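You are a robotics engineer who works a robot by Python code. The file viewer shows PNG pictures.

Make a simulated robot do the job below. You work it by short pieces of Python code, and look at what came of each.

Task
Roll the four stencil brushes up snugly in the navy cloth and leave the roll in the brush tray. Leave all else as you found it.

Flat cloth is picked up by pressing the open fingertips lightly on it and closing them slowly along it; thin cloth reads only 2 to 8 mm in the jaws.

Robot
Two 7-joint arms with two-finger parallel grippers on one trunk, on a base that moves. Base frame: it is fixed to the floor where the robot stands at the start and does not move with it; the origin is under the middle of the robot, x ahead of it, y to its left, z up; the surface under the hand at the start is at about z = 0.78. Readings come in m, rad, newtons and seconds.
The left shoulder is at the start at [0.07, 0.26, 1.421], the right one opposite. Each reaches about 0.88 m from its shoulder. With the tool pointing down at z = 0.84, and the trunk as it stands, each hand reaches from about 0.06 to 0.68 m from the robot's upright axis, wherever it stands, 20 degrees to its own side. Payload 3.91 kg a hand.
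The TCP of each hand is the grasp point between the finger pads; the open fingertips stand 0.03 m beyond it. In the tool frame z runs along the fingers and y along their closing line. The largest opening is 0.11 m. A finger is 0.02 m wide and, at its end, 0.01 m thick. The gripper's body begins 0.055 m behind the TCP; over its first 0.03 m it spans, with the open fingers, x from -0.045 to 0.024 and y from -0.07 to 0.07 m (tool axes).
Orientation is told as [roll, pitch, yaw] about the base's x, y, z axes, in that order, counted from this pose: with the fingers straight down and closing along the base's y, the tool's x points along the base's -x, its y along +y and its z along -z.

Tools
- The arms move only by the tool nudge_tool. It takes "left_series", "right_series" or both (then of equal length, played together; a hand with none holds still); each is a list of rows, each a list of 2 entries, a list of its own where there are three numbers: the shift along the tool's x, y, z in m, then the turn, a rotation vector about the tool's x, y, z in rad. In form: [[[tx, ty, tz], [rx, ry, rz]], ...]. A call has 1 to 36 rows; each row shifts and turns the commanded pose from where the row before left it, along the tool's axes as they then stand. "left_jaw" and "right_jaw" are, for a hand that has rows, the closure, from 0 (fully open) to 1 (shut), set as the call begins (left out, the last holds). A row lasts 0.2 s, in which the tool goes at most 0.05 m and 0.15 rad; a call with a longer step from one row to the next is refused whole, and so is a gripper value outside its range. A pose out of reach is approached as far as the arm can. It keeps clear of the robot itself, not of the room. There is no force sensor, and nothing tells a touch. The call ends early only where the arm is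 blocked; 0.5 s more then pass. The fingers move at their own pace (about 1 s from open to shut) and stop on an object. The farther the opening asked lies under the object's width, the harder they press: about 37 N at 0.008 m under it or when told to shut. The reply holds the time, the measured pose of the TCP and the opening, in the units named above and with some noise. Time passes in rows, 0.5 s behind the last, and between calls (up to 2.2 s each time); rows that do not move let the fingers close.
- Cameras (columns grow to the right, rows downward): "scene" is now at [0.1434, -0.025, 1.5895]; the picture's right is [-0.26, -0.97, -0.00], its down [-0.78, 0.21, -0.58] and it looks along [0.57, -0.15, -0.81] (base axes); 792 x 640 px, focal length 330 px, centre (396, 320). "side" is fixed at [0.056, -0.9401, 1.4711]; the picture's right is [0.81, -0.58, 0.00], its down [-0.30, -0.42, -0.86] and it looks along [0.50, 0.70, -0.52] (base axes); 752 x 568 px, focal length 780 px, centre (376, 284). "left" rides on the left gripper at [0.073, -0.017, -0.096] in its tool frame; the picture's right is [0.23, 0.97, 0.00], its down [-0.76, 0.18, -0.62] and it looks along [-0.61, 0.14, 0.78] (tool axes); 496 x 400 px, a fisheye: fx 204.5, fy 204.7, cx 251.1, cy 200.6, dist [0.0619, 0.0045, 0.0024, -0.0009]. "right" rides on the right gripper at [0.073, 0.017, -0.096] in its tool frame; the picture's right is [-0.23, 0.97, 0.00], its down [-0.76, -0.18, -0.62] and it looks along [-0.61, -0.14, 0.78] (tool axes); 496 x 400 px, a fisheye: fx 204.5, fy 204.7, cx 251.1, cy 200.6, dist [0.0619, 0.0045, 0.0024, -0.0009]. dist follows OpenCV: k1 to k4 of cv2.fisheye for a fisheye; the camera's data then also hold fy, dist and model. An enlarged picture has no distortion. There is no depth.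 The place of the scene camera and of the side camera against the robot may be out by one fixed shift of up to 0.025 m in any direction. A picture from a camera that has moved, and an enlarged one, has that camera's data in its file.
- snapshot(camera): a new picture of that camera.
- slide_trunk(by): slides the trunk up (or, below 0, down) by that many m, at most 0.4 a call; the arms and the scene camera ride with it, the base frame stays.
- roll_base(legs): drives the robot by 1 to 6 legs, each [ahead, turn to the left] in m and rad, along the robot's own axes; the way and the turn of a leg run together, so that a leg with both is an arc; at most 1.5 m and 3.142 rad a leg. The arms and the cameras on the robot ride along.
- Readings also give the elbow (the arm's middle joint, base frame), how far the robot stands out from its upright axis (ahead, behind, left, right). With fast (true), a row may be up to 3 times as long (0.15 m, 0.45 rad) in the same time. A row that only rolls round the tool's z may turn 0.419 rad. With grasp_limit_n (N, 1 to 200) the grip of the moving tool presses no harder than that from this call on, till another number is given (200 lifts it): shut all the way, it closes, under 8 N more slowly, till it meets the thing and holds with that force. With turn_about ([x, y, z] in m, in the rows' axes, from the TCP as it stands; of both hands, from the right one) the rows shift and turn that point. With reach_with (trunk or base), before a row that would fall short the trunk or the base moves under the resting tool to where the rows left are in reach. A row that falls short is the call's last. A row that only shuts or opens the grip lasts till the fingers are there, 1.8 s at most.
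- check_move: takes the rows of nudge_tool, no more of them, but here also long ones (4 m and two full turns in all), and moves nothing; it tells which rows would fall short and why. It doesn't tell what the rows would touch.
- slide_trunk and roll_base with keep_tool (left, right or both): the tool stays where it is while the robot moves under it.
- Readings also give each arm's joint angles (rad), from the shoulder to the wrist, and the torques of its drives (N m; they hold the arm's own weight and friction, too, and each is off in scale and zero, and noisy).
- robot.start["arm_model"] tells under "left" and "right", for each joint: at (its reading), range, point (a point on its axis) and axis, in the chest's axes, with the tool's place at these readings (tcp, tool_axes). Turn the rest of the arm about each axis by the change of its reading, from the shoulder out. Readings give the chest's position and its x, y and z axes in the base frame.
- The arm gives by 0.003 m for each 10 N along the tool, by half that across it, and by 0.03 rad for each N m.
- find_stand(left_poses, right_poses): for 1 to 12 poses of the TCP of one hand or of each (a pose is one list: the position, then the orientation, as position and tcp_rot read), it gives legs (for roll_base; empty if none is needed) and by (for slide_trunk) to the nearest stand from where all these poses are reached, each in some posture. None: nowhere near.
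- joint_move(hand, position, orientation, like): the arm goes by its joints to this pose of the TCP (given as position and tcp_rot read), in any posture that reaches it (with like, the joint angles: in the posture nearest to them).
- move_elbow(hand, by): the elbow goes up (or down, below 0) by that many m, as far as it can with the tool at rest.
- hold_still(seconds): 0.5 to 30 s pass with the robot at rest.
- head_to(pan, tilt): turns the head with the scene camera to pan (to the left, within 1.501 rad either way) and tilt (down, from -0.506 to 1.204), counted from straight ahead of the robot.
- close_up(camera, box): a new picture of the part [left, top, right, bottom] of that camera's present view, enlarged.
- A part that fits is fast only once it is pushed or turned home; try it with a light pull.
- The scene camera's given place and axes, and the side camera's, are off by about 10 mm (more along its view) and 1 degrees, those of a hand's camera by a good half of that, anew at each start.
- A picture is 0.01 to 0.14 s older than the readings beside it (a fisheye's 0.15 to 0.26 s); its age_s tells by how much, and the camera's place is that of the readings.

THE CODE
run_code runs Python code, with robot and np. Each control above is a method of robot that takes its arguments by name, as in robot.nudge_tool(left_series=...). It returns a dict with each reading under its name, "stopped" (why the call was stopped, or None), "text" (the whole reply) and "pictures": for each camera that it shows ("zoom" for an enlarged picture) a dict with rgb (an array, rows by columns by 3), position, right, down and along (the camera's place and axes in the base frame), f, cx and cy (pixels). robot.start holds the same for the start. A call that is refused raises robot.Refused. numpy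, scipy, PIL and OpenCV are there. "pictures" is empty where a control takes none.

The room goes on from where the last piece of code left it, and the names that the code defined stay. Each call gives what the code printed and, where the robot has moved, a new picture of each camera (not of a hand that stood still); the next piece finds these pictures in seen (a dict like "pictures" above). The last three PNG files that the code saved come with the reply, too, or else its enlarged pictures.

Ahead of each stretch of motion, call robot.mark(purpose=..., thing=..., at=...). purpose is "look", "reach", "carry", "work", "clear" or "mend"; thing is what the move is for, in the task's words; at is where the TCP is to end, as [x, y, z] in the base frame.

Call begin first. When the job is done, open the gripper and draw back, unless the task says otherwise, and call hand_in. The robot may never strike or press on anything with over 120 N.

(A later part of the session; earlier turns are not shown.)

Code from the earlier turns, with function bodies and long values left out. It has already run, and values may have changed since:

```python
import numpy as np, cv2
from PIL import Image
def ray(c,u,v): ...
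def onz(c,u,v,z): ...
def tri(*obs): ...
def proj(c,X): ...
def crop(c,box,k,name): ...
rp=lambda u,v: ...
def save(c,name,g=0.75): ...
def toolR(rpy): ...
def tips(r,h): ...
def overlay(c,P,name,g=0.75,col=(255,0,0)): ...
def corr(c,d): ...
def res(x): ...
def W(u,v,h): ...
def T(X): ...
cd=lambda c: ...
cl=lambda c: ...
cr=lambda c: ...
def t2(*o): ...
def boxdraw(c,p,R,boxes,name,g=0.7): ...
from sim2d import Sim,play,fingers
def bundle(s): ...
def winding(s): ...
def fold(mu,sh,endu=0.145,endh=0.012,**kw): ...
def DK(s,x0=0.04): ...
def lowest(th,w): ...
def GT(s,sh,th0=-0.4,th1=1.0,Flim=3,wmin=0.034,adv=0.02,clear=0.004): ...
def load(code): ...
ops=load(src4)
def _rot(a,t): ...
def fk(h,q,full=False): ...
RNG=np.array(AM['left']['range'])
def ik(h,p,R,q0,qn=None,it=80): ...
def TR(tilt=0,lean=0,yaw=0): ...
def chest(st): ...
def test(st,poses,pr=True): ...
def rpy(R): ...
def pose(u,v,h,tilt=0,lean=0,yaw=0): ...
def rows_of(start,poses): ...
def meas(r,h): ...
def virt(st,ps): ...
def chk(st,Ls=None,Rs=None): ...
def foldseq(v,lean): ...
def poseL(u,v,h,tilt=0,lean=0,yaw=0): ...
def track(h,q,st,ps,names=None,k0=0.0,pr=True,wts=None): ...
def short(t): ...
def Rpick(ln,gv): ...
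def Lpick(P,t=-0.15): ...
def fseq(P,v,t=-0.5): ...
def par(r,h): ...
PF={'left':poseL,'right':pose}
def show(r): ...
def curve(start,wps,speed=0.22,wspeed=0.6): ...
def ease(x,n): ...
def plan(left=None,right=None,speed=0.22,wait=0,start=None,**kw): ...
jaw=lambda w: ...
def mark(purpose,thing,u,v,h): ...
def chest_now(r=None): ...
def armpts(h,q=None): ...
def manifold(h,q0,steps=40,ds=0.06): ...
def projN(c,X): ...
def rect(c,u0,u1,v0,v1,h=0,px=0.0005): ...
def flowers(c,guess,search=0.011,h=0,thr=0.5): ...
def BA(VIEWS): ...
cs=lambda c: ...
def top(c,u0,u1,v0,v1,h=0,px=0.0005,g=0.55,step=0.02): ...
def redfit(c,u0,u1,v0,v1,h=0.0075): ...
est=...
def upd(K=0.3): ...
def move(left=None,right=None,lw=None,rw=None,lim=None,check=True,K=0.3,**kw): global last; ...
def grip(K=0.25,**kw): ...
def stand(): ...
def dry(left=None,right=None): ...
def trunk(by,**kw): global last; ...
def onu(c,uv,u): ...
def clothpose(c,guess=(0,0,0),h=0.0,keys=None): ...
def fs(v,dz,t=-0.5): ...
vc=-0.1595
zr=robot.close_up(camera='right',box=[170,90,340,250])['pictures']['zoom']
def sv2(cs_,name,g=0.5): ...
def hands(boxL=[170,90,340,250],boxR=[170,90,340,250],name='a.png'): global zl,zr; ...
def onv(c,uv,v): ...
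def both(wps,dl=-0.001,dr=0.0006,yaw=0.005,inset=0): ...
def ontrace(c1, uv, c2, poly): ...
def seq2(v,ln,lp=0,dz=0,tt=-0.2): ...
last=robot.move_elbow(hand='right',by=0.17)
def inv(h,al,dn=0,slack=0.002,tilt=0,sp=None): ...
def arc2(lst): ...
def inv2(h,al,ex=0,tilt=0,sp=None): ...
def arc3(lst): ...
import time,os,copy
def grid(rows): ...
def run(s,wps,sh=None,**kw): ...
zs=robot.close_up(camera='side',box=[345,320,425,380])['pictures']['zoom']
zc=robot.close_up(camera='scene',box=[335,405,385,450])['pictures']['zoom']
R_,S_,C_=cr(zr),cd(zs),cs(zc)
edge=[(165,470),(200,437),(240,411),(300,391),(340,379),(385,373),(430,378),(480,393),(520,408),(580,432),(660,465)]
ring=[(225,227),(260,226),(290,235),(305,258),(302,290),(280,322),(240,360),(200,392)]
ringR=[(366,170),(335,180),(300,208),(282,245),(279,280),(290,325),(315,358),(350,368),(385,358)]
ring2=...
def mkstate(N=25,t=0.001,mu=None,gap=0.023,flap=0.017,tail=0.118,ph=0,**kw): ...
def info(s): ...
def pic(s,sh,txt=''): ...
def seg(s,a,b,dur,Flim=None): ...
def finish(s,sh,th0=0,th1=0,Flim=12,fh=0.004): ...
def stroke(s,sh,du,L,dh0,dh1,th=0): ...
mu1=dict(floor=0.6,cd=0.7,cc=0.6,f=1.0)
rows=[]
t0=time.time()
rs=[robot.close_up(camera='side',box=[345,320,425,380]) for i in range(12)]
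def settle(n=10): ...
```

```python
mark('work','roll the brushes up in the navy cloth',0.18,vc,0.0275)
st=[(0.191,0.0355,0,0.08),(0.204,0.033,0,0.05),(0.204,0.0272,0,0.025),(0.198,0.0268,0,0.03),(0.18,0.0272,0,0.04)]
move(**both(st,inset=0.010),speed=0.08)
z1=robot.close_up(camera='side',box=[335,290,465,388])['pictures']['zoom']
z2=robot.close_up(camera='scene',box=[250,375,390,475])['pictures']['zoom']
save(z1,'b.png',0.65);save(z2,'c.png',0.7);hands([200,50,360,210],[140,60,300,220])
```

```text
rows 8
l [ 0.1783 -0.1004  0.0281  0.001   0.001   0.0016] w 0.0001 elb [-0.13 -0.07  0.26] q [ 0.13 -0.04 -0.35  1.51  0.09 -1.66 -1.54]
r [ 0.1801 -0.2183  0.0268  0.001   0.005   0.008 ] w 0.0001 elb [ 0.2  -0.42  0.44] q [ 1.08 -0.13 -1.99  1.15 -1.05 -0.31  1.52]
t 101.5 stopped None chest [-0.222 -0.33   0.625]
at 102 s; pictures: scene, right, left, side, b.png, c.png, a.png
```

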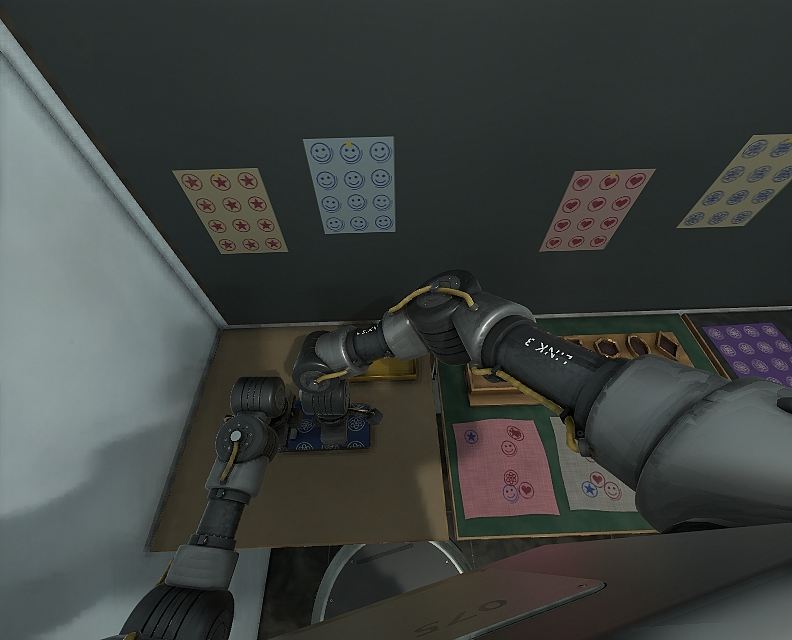

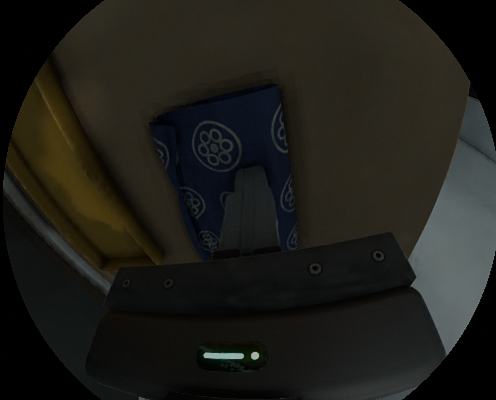

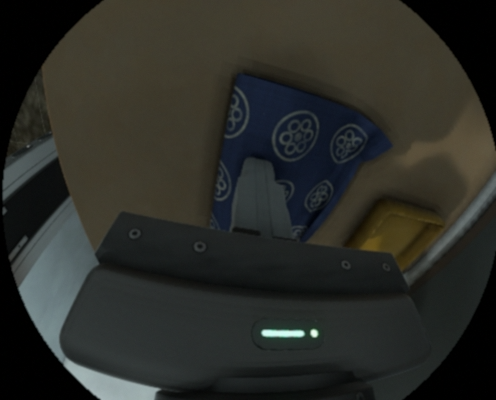

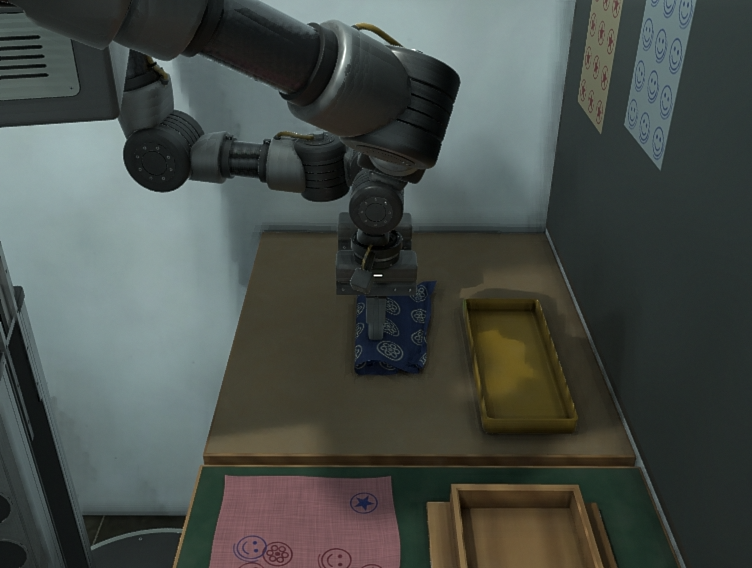

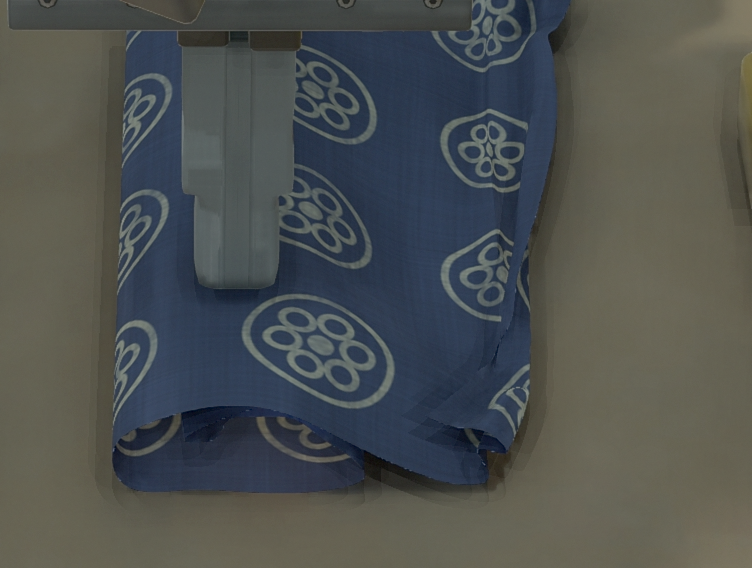

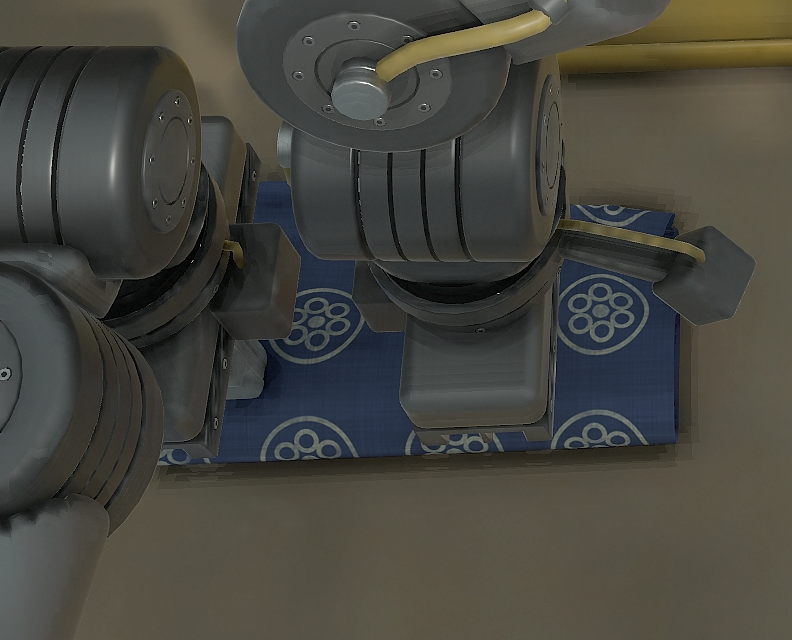

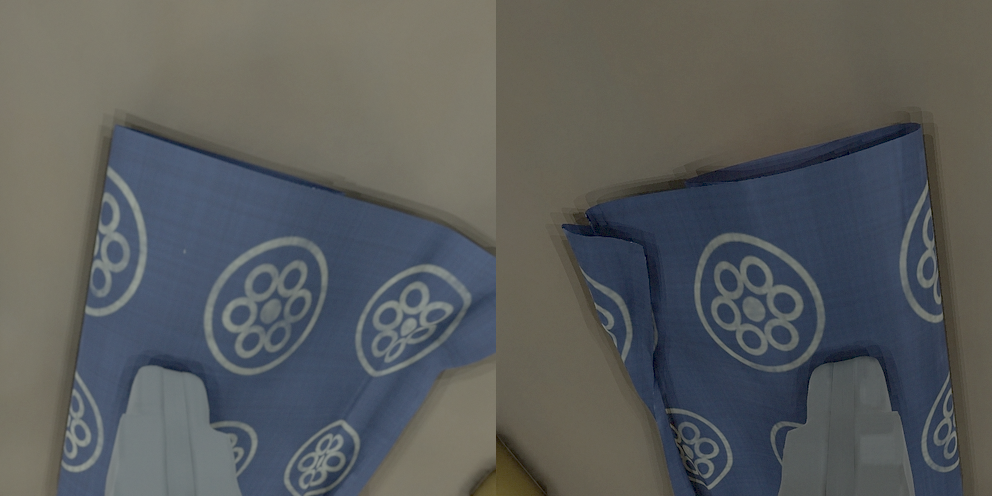

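```python
S_=cd(z1)
for p in[(113,455),(130,428),(183,412),(240,405),(300,420),(365,450),(430,477),(487,483),(125,488),(355,488)]:print(p,np.round(onv(S_,p,-0.279),4))
for dz in(0,0.04,0.08,0.12):
    w=[(0.18,-0.2,0.06+dz,0,0,0),(0.181,-0.162,0.05+dz,0,0,0),(0.181,-0.162,0.005+dz,0,0,0),(0.19,-0.17,0.11+dz,0,0,0),(0.32,-0.252,0.10+dz,0,0,0),(0.385,-0.252,0.02+dz,0,0,0),(0.39,-0.252,0.008+dz,0,0,0),(0.36,-0.26,0.15+dz,0,0,0)]
    l=[(0.18,-0.08,0.07+dz,0,0,0),(0.18,-0.02,0.12+dz,0,0,0),(0.18,-0.01,0.14+dz,0,0,0)]+[(0.18,-0.01,0.14+dz,0,0,0)]*5
    print(dz,dry(left=l,right=w)[:420])
```

```text
(113, 455) [ 0.1505 -0.279   0.0131]
(130, 428) [ 0.1547 -0.279   0.0214]
(183, 412) [ 0.1676 -0.279   0.0263]
(240, 405) [ 0.1815 -0.279   0.0285]
(300, 420) [ 0.1961 -0.279   0.0241]
(365, 450) [ 0.2121 -0.279   0.015 ]
(430, 477) [ 0.2283 -0.279   0.0068]
(487, 483) [ 0.2423 -0.279   0.0051]
(125, 488) [ 0.1534 -0.279   0.003 ]
(355, 488) [ 0.2099 -0.279   0.0033]
0 right hand would fall short: row 6, 7 (row 6: joint 3 at its end (1 is at the shoulder); short by 0.025 m and 0.0 rad; another posture of the arm reaches the last pose; with reach_with the robot looks for a place from which the rows are in reach)
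0.04 left hand would fall short: row 2, 3, 4, 5, 6, 7, 8 (row 2: joint 6 at its end (1 is at the shoulder); short by 0.028 m and 0.0 rad; another posture of the arm reaches the last pose; with reach_with the robot looks for a place from which the rows are in reach)
right hand would fall short: row 7 (row 7: joint 3 at its end (1 is at the shoulder); short by 0.014 m and 0.0 rad; another posture of the arm reaches the last
0.08 left hand would fall short: row 1, 2, 3, 4, 5, 6, 7, 8 (row 1: joint 6 at its end (1 is at the shoulder); short by 0.008 m and 0.0 rad; another posture of the arm reaches the last pose; with reach_with the robot looks for a place from which the rows are in reach)
right hand would fall short: row 3 (row 3: the arm would meet the other arm; short by 0.016 m and 0.0 rad; another posture of the arm reaches the last pose;
0.12 left hand would fall short: row 1, 2, 3, 4, 5, 6, 7, 8 (row 1: joint 6 at its end (1 is at the shoulder); short by 0.048 m and 0.0 rad; another posture of the arm reaches the last pose; with reach_with the robot looks for a place from which the rows are in reach)
right hand would fall short: row 2, 3 (row 2: the arm would meet the other arm; short by 0.005 m and 0.0 rad; another posture of the arm reaches the last po
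at 102 s; pictures: scene, side
```

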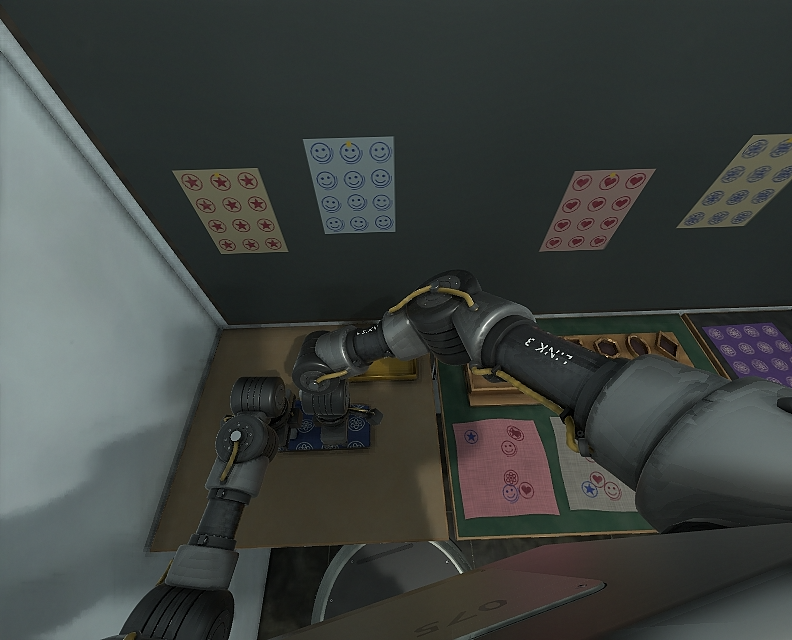

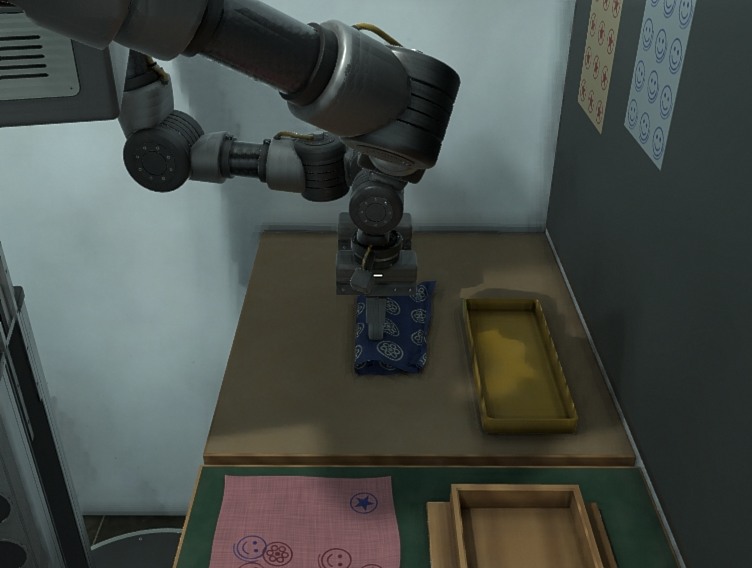

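```python
print(np.round(RNG,2))
for dz in(0.06,0.09,0.12):
  for tl in(-0.3,-0.5):
    w=[(0.18,-0.2183,0.06,0,0,0),(0.181,-0.2183,0.05+dz,0,0,0),(0.181,-0.162,0.05+dz,0,0,0),(0.181,-0.162,0.005+dz,0,0,0),(0.19,-0.17,0.11+dz,0,0,0),(0.32,-0.252,0.10+dz,0,0,0),(0.385,-0.252,0.02+dz,0,0,0),(0.395,-0.252,0.008+dz,0,0,0),(0.36,-0.26,0.15+dz,0,0,0)]
    l=[(0.18,-0.09,0.06,0,0,0),(0.21,-0.01,0.09+dz,tl,0,0)]+[(0.21,-0.01,0.09+dz,tl,0,0)]*7
    print(dz,tl,dry(left=l,right=w)[:600])
```

```text
[[-1.15  2.97]
 [-0.4   2.57]
 [-2.57  2.57]
 [ 0.03  2.51]
 [-1.47  1.47]
 [-2.01  2.01]
 [-3.    3.  ]]
0.06 -0.3 right hand would fall short: row 8 (row 8: joint 3 at its end (1 is at the shoulder); short by 0.007 m and 0.0 rad; another posture of the arm reaches the last pose; with reach_with the robot looks for a place from which the rows are in reach)
0.06 -0.5 right hand would fall short: row 8 (row 8: joint 3 at its end (1 is at the shoulder); short by 0.008 m and 0.0 rad; another posture of the arm reaches the last pose; with reach_with the robot looks for a place from which the rows are in reach)
0.09 -0.3 every row is in reach
0.09 -0.5 every row is in reach
0.12 -0.3 every row is in reach
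0.12 -0.5 every row is in reach
at 102 s; pictures: scene, side
```

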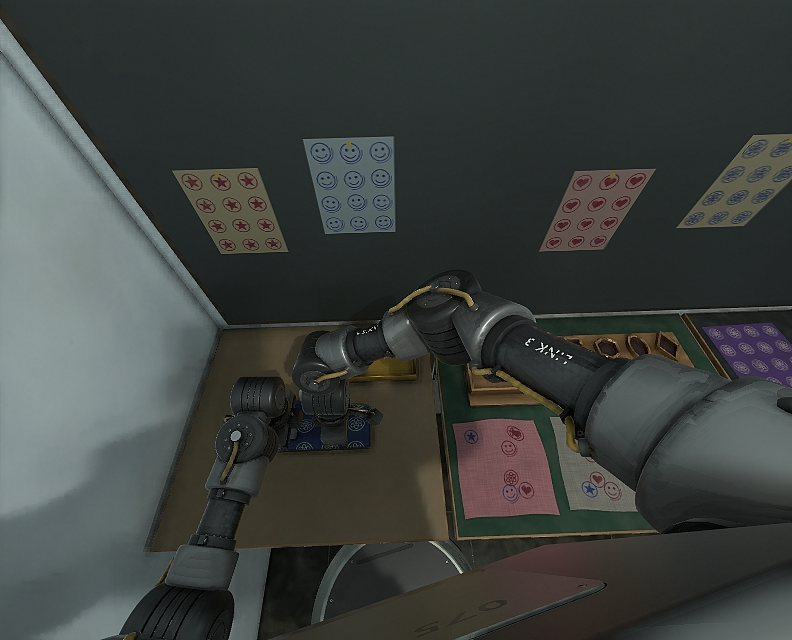

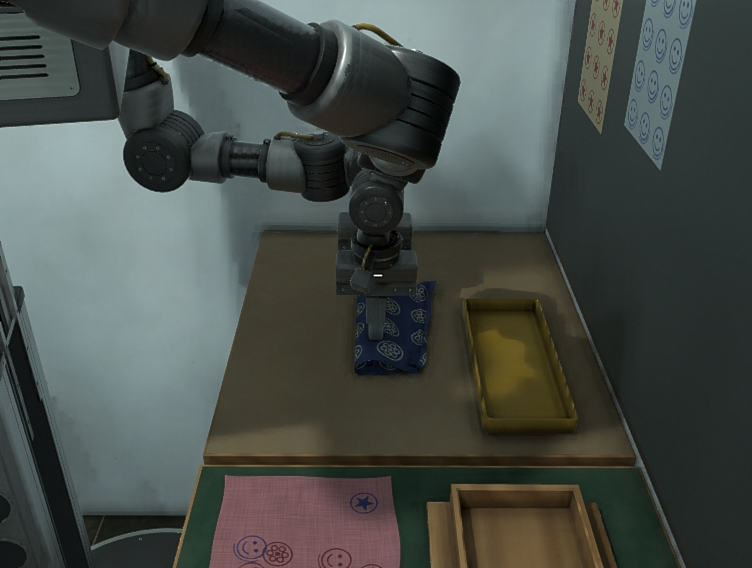

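```python
def finish2(s,sh,rise=0,th1=0,Flim=10,fh=0.004,wend=0.05,low=False):
    D=s.Dc();uc=(D[:,0].min()+D[:,0].max())/2;w0=np.ptp(D[:,0])+0.036;wc=np.ptp(D[:,0])+0.024
    q=seg(s,(uc,0.045,0,w0),(uc,fh,0,w0),0.4);q=seg(s,q,(uc,fh,0,wc),0.2)
    q=seg(s,q,(uc,fh+rise,th1,wend),0.5)
    for k in range(40):
        w=q[3];q=seg(s,q,q,0.05,Flim)
        if w-q[3]<0.0002:break
    pic(s,sh,'g');b0=0.0095
    q=seg(s,q,q+[0.0,0.015,0,0],0.5,Flim)
    q=seg(s,q,(uc+0.02,0.075,0,q[3]),0.5,Flim);q=seg(s,q,q,0.25,Flim)
    pic(s,sh,'air');dh=min(s.Dc()[:,1].min()-b0-0.002,q[1]-0.0045)
    q=seg(s,q,q+[0.05,-dh*0.5,0,0],0.5,Flim);q=seg(s,q,q+[0.04,-dh*0.5,0,0],0.5,Flim)
    pic(s,sh,'land')
    q=seg(s,q,np.r_[q[:3],0.07],0.6);q=seg(s,q,q+[0,0.06,0,0],0.4);s.fing=[]
    for i in range(50):s.step([])
    pic(s,sh,'end')
rows=[];t0=time.time()
for rise,th1 in[(0,0),(0.005,0),(0.006,0.2),(0.009,0.35)]:
    sh=[]
    for mu in(dict(floor=0.6,cd=0.7,cc=0.3,f=1.0),dict(floor=0.6,cd=0.5,cc=0.6,f=1.2)):
        s=mkstate(mu=mu,gap=0.025,flap=0.022,tail=0.104);finish2(s,sh,rise,th1)
    rows.append(sh)
print(time.time()-t0)
Image.fromarray(grid(rows)).save('a.png')
```

```text
47.4549024105072
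at 102 s; pictures: a.png
```

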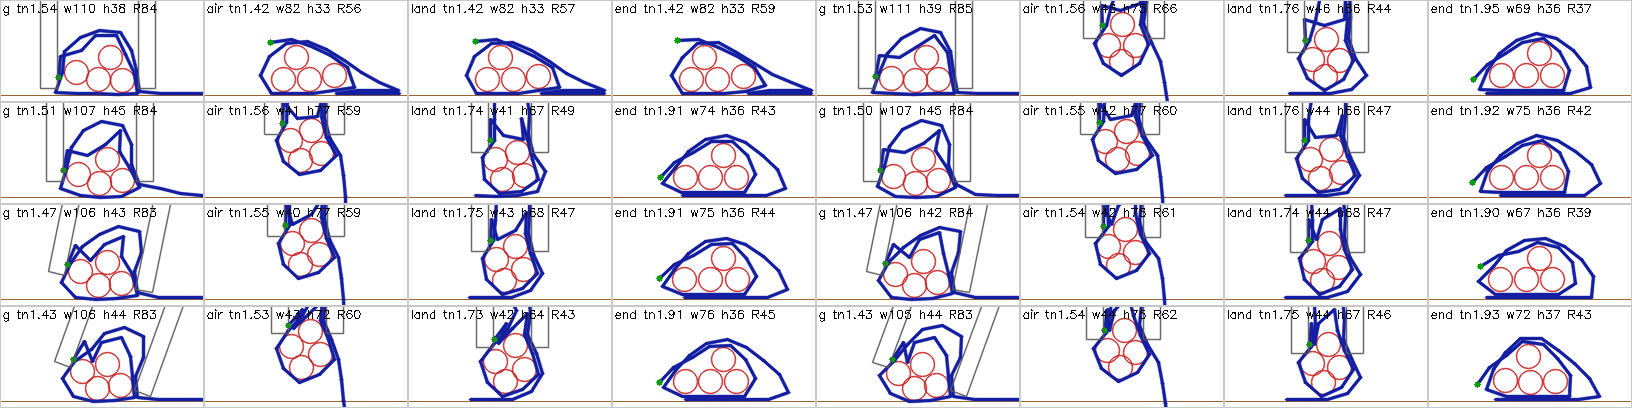

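```python
st0=stand();print(np.round(st0,3))
st1=st0[:3]+(st0[3]-0.12,)
for tgt in[(0.21,-0.02,0.10,-0.3,0,0),(0.24,-0.02,0.10,-0.35,0,0),(0.21,-0.03,0.10,-0.3,0,0.0),(0.20,-0.03,0.09,-0.25,0,0.0)]:
    for k0 in(0,0.01):
        o,m1=track('left',last['left_joint angles'],st0,[PF['left'](0.18,-0.095,0.06,0,0,0),PF['left'](*tgt)],k0=k0,pr=False)
        print(tgt,k0,'max elbow v',round(m1,3),end=' -> ')
        o,m2=track('left',o[-1],st1,[PF['left'](*tgt)],k0=k0,pr=True)
zt=robot.close_up(camera='side',box=[440,280,620,450])['pictures']['zoom']
a=top(cd(zt),0.29,0.47,-0.42,-0.08,h=0.024,px=0.0004);b=top(cd(zt),0.29,0.47,-0.42,-0.08,h=0.003,px=0.0004)
Image.fromarray(np.vstack([a,b])).save('a.png');save(zt,'b.png',0.6)
```

```text
[-0.222 -0.33   0.227  1.404]
(0.21, -0.02, 0.1, -0.3, 0, 0) 0 max elbow v -0.058 -> 1 err 0.000 [ 0.18 -0.04 -0.11  2.07  0.05 -1.96 -1.72] elbow [-0.11 -0.06  0.14] w5 [ 0.09 -0.03  0.26]
(0.21, -0.02, 0.1, -0.3, 0, 0) 0.01 max elbow v -0.059 -> 1 err 0.000 [ 0.18 -0.05 -0.1   2.07  0.03 -1.96 -1.72] elbow [-0.11 -0.06  0.14] w5 [ 0.09 -0.03  0.26]
(0.24, -0.02, 0.1, -0.35, 0, 0) 0 max elbow v -0.059 -> 1 err 0.000 [ 0.22 -0.06 -0.1   2.    0.03 -1.88 -1.72] elbow [-0.1  -0.06  0.14] w5 [ 0.1  -0.03  0.26]
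(0.24, -0.02, 0.1, -0.35, 0, 0) 0.01 max elbow v -0.059 -> 1 err 0.000 [ 0.22 -0.07 -0.08  2.   -0.01 -1.88 -1.71] elbow [-0.1  -0.06  0.14] w5 [ 0.1  -0.03  0.26]
(0.21, -0.03, 0.1, -0.3, 0, 0.0) 0 max elbow v -0.058 -> 1 err 0.000 [ 0.18 -0.03 -0.15  2.07  0.05 -1.96 -1.69] elbow [-0.11 -0.05  0.14] w5 [ 0.09 -0.04  0.26]
(0.21, -0.03, 0.1, -0.3, 0, 0.0) 0.01 max elbow v -0.059 -> 1 err 0.000 [ 0.18 -0.04 -0.14  2.07  0.03 -1.96 -1.69] elbow [-0.11 -0.06  0.14] w5 [ 0.09 -0.04  0.26]
(0.2, -0.03, 0.09, -0.25, 0, 0.0) 0 max elbow v -0.058 -> 1 err 0.000 [ 0.17 -0.02 -0.16  2.06  0.05 -1.98 -1.69] elbow [-0.12 -0.05  0.14] w5 [ 0.08 -0.04  0.26]
(0.2, -0.03, 0.09, -0.25, 0, 0.0) 0.01 max elbow v -0.059 -> 1 err 0.000 [ 0.17 -0.03 -0.14  2.06  0.04 -1.98 -1.68] elbow [-0.12 -0.05  0.14] w5 [ 0.08 -0.04  0.26]
at 102 s; pictures: a.png, b.png
```

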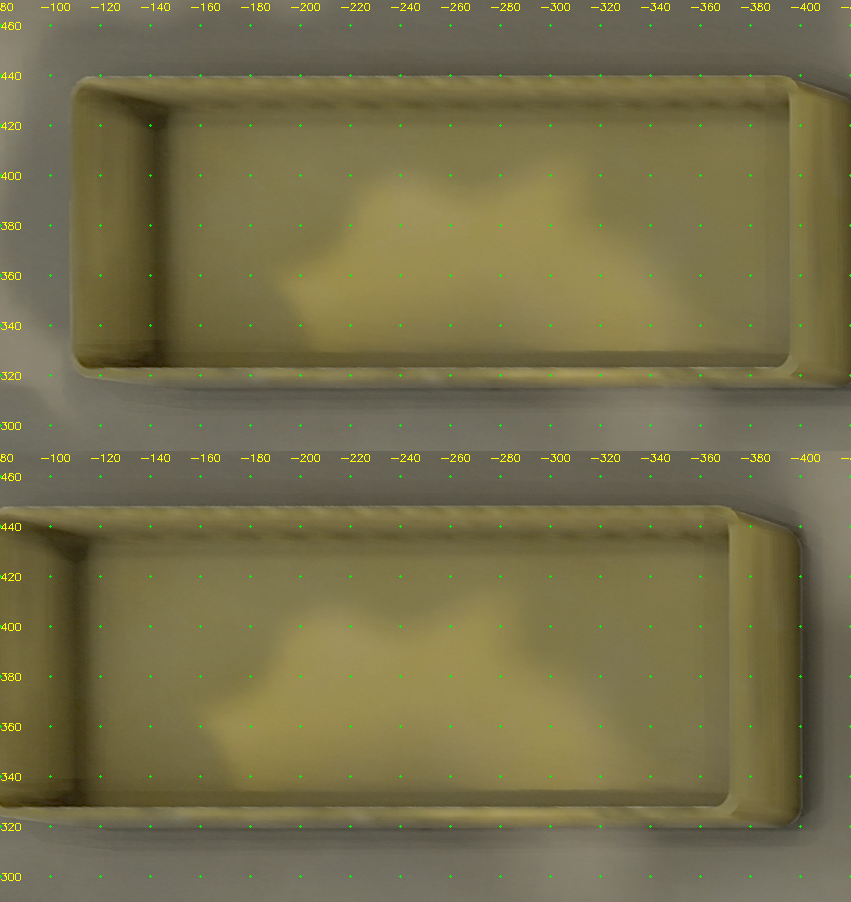

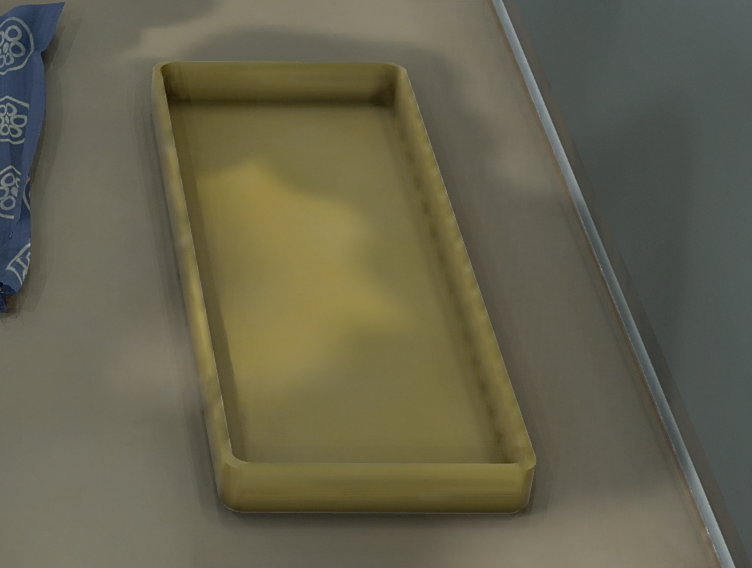

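```python
mark('reach','roll of brushes',0.181,-0.162,0.065)
move(left=[(0.180,-0.099,0.042,0,0,0.002,0.08),(0.205,-0.06,0.075,-0.15,0,0),(0.245,-0.012,0.09,-0.4,0,0)],
     right=[(0.1806,-0.218,0.042,0,0,0.003,0.06),(0.181,-0.205,0.058,0,0,0,0.06),(0.181,-0.162,0.066,0,0,0,0.10)],speed=0.16)
z1=robot.close_up(camera='side',box=[335,290,465,388])['pictures']['zoom']
z2=robot.close_up(camera='scene',box=[250,375,390,475])['pictures']['zoom']
save(z1,'b.png',0.65);save(z2,'c.png',0.7)
```

```text
rows 7
l [ 0.2443 -0.0128  0.0904 -0.397   0.0011 -0.0028] w 0.0001 elb [-0.14 -0.08  0.25] q [ 0.09 -0.08 -0.01  1.71 -0.02 -1.42 -1.77]
r [ 0.1793 -0.1618  0.0655  0.004  -0.003   0.003 ] w 0.0001 elb [ 0.18 -0.37  0.46] q [ 1.12 -0.26 -1.93  1.02 -1.15 -0.24  1.54]
t 103.8 stopped None chest [-0.223 -0.33   0.625]
at 104 s; pictures: scene, right, left, side, b.png, c.png
```

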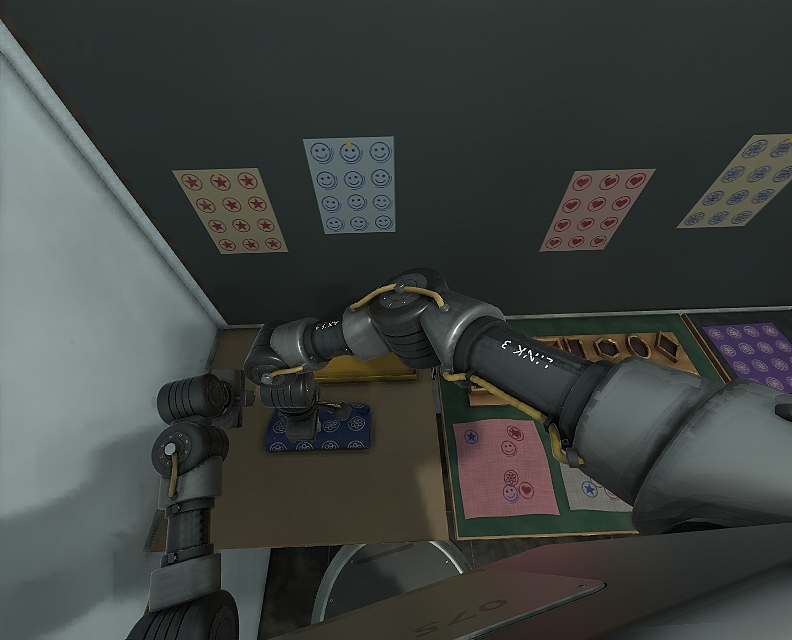

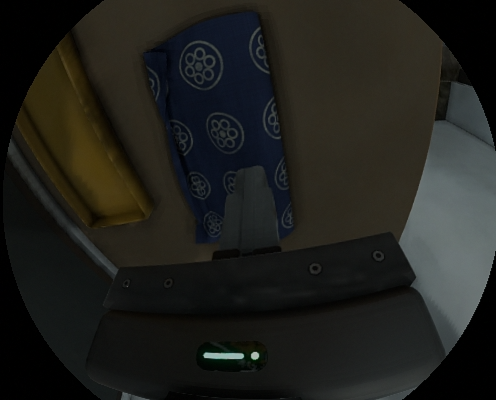

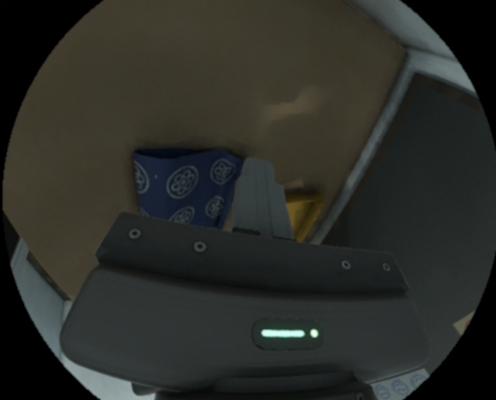

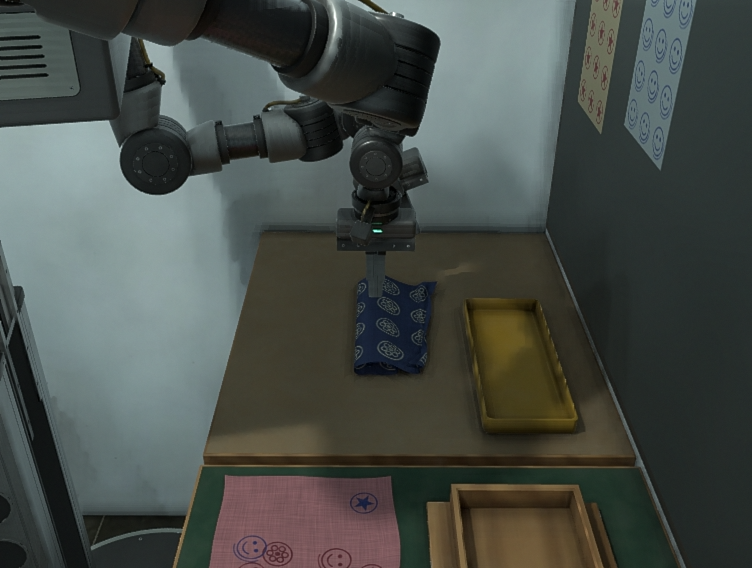

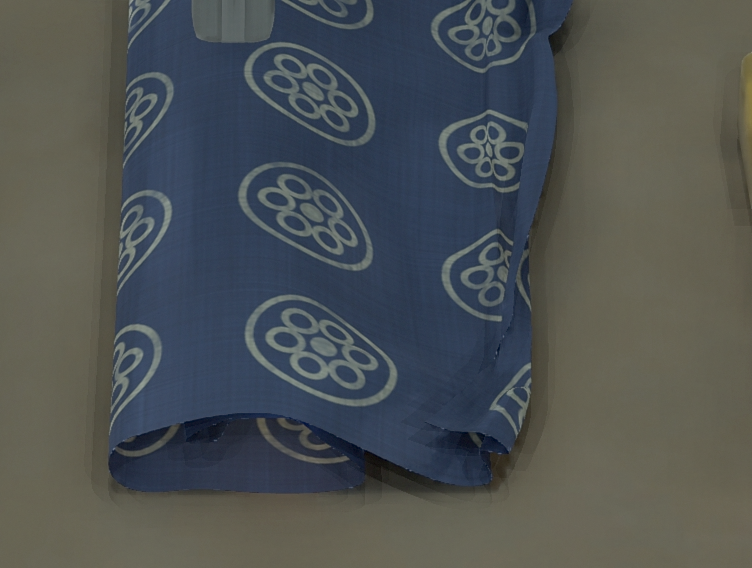

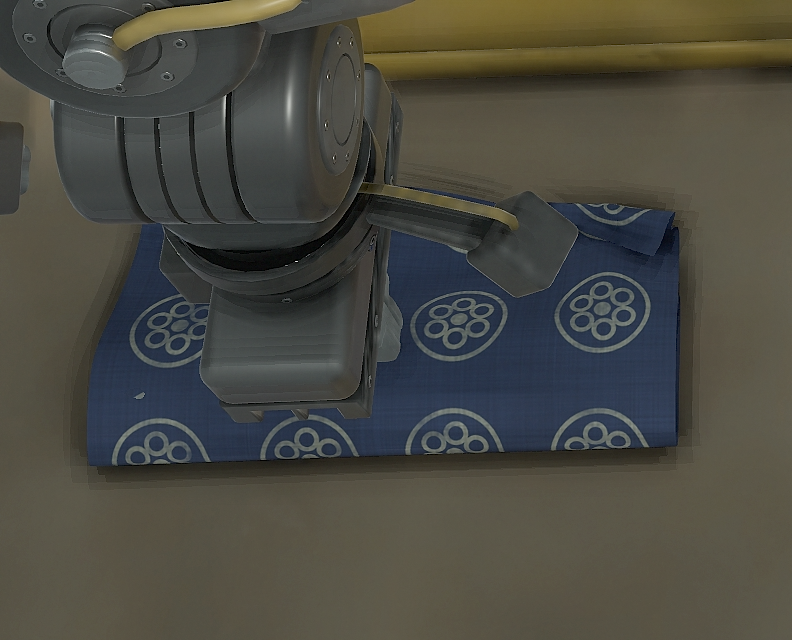

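```python
hands([125,120,255,230],[130,0,330,200])
zs=robot.close_up(camera='side',box=[340,265,450,385])['pictures']['zoom'];save(zs,'b.png',0.55)
zl2=robot.close_up(camera='left',box=[128,135,218,180])['pictures']['zoom'];save(zl2,'c.png',0.45)
```

```text
at 104 s; pictures: a.png, b.png, c.png
```

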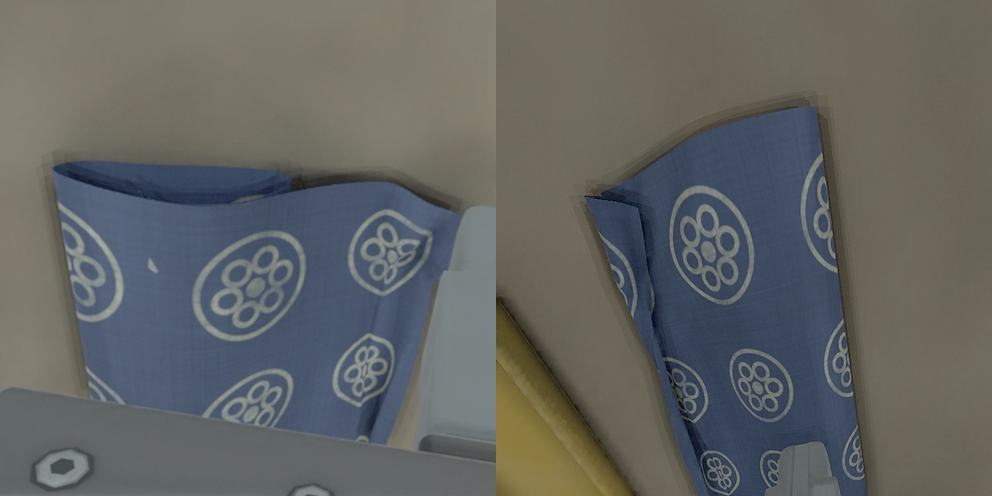

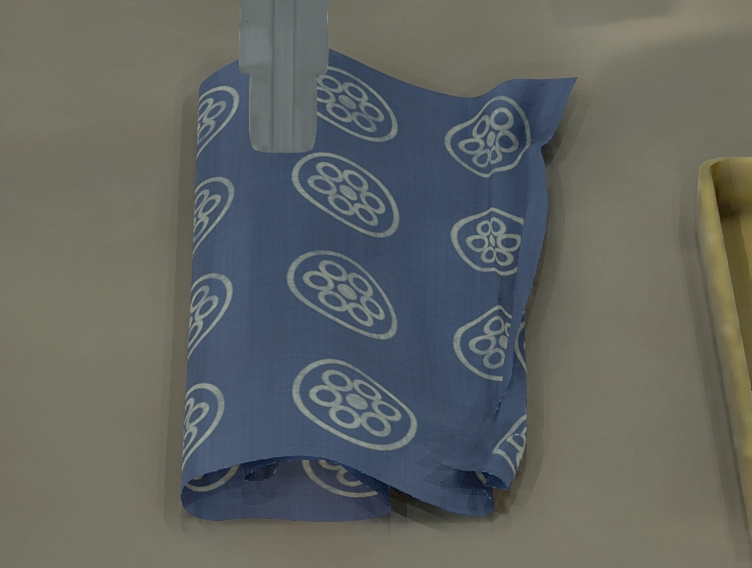

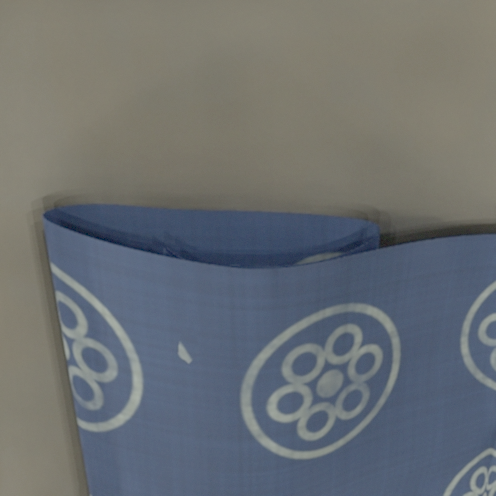

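```python
mark('reach','roll of brushes',0.181,-0.162,0.065)
trunk(-0.12,keep_tool='both')
print(est)
```

```text
l [ 0.2447 -0.0117  0.0919 -0.398   0.0033 -0.0007] w 0.0001 elb [-0.11 -0.06  0.14] q [ 0.19 -0.07 -0.06  1.98  0.03 -1.79 -1.77]
r [ 0.1792 -0.1624  0.0667  0.001  -0.003  -0.001 ] w 0.0001 elb [ 0.22 -0.39  0.42] q [ 1.33 -0.21 -1.78  1.35 -1.36 -0.19  1.79]
t 106.2 stopped None chest [-0.223 -0.33   0.507]
{'left': array([ 0.2447, -0.012 ,  0.0909, -0.3987,  0.0015, -0.0008]), 'right': array([ 0.18  , -0.1621,  0.0662,  0.0011, -0.0017,  0.0001])}
at 106 s; pictures: scene, side
```

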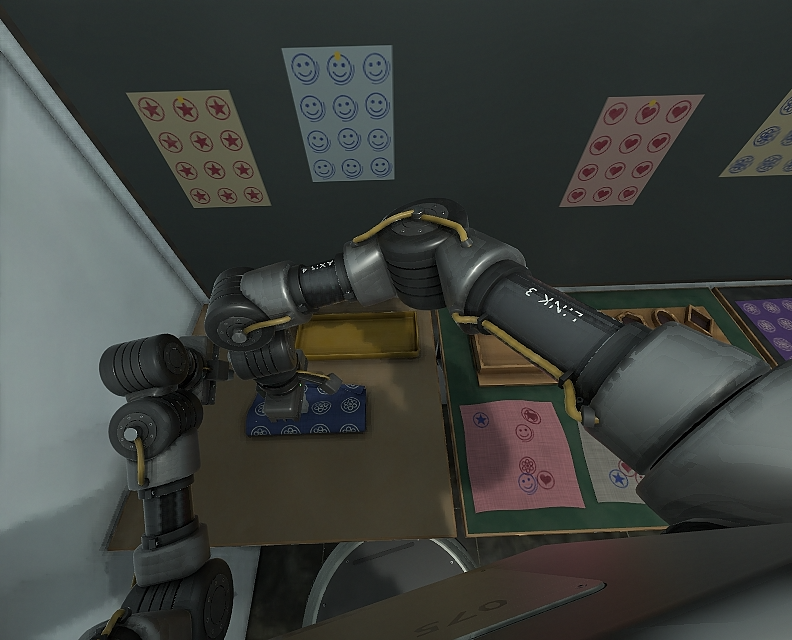

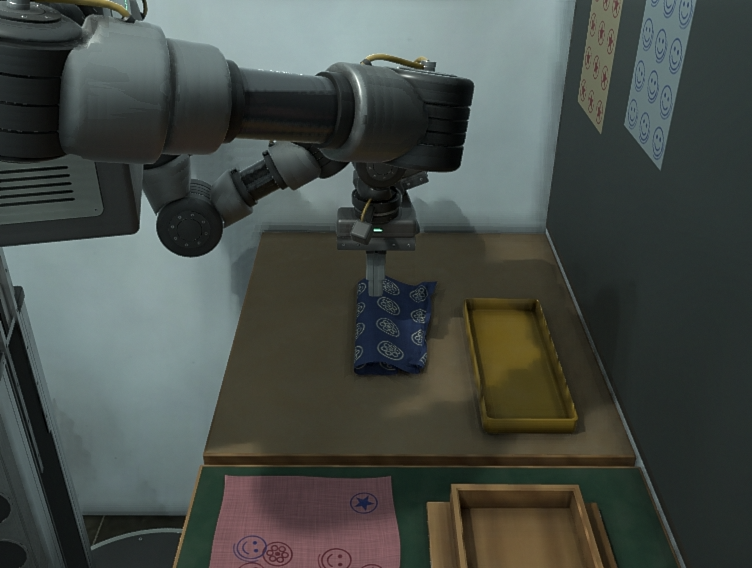

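```python
w=[(0.181,-0.162,0.004,0,0,0),(0.185,-0.165,0.08,0,0,0),(0.26,-0.254,0.08,0,0,0),(0.34,-0.254,0.06,0,0,0),(0.388,-0.254,0.02,0,0,0),(0.39,-0.254,0.007,0,0,0),(0.38,-0.254,0.08,0,0,0),(0.28,-0.30,0.15,-0.1,0,0)]
t=dry(right=w);print(t[:400])
if t.startswith('every'):
    mark('reach','roll of brushes',0.1805,-0.162,0.004)
    move(right=[(0.1805,-0.162,0.045,0,0,0,0.028),(0.1805,-0.162,0.02,0,0,0,0.07),(0.1805,-0.162,0.004,0,0,0,0.04)],rw=0.078,lim=200,speed=0.06)
    z1=robot.close_up(camera='side',box=[335,280,465,388])['pictures']['zoom'];save(z1,'b.png',0.6)
    hands([125,120,255,230],[150,60,350,240])
```

```text
every row is in reach
rows 9
l [ 0.2437 -0.0119  0.0904 -0.397   0.0033 -0.0007] w 0.0001 elb [-0.11 -0.06  0.14] q [ 0.2  -0.07 -0.06  1.99  0.03 -1.8  -1.77]
r [ 0.1812 -0.1625  0.0038  0.001  -0.006  -0.    ] w 0.0779 elb [ 0.21 -0.38  0.39] q [ 1.28 -0.24 -1.95  1.23 -1.2  -0.16  1.72]
t 109.1 stopped None chest [-0.223 -0.33   0.505]
at 109 s; pictures: scene, right, side, b.png, a.png
```

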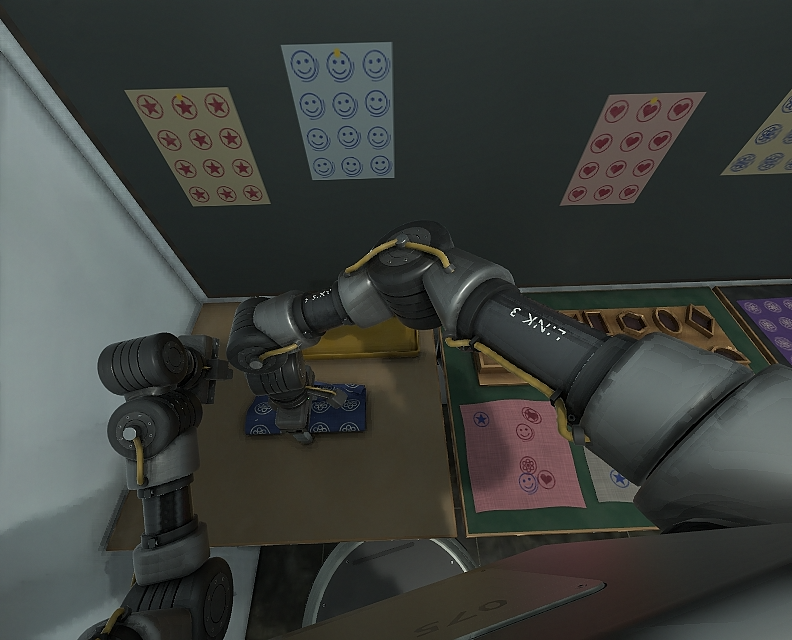

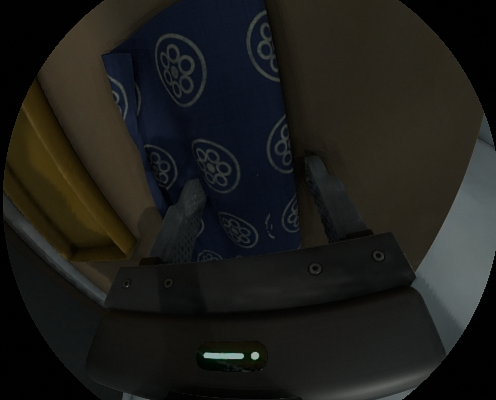

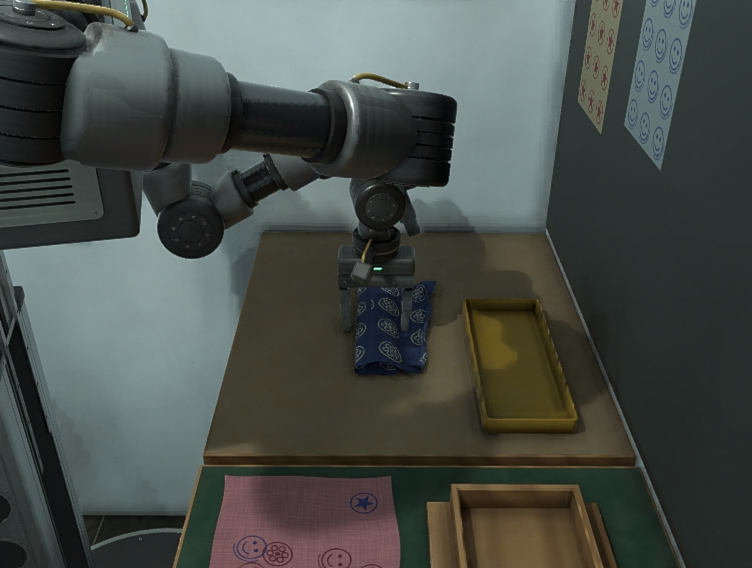

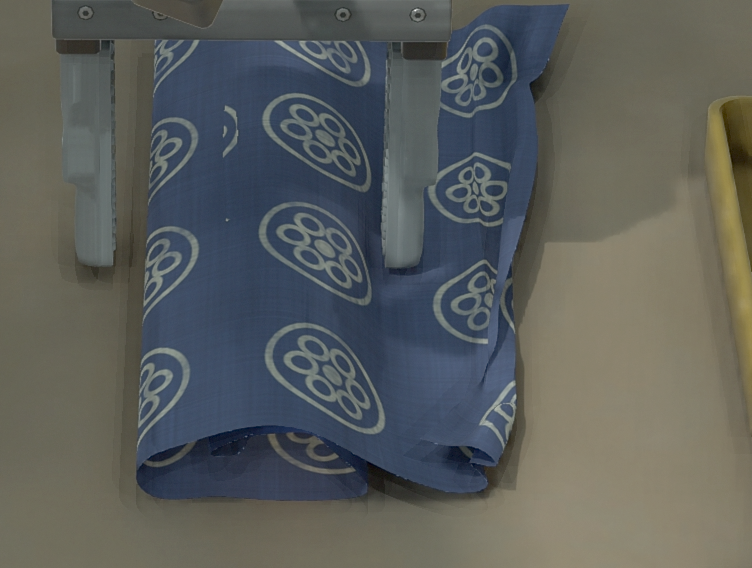

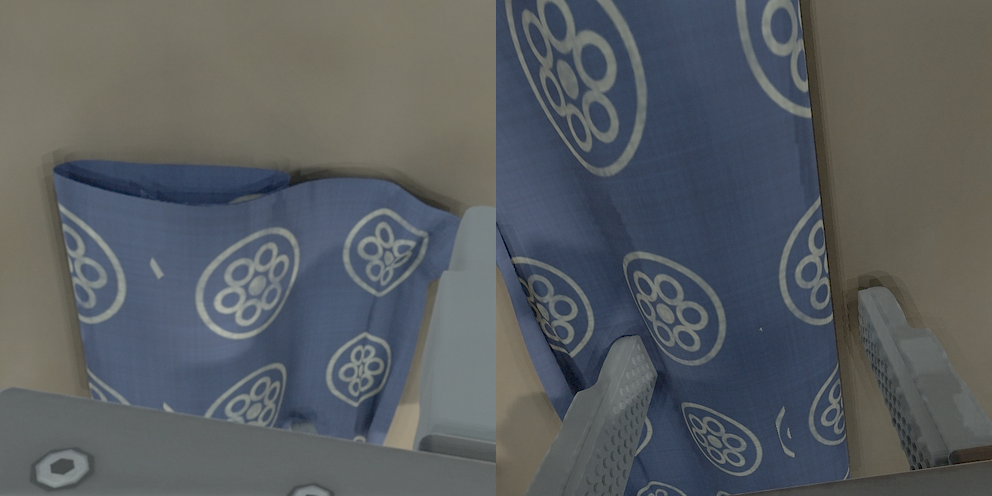

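```python
mark('reach','roll of brushes',0.1805,-0.162,0.004)
grip(rw=0.0,lim=10,n=2)
z1=robot.close_up(camera='side',box=[335,280,465,388])['pictures']['zoom'];save(z1,'b.png',0.6)
hands([125,120,255,230],[150,60,350,240])
```

```text
l [ 0.2436 -0.0119  0.0904 -0.397   0.0033 -0.0007] w 0.0001 elb [-0.11 -0.06  0.14] q [ 0.2  -0.07 -0.06  1.99  0.03 -1.8  -1.77]
r [ 0.1811 -0.1622  0.0035 -0.002   0.002   0.002 ] w 0.0314 elb [ 0.21 -0.37  0.39] q [ 1.28 -0.24 -1.94  1.24 -1.19 -0.17  1.72]
t 113.3 stopped None chest [-0.223 -0.33   0.505]
at 113 s; pictures: scene, right, side, b.png, a.png
```

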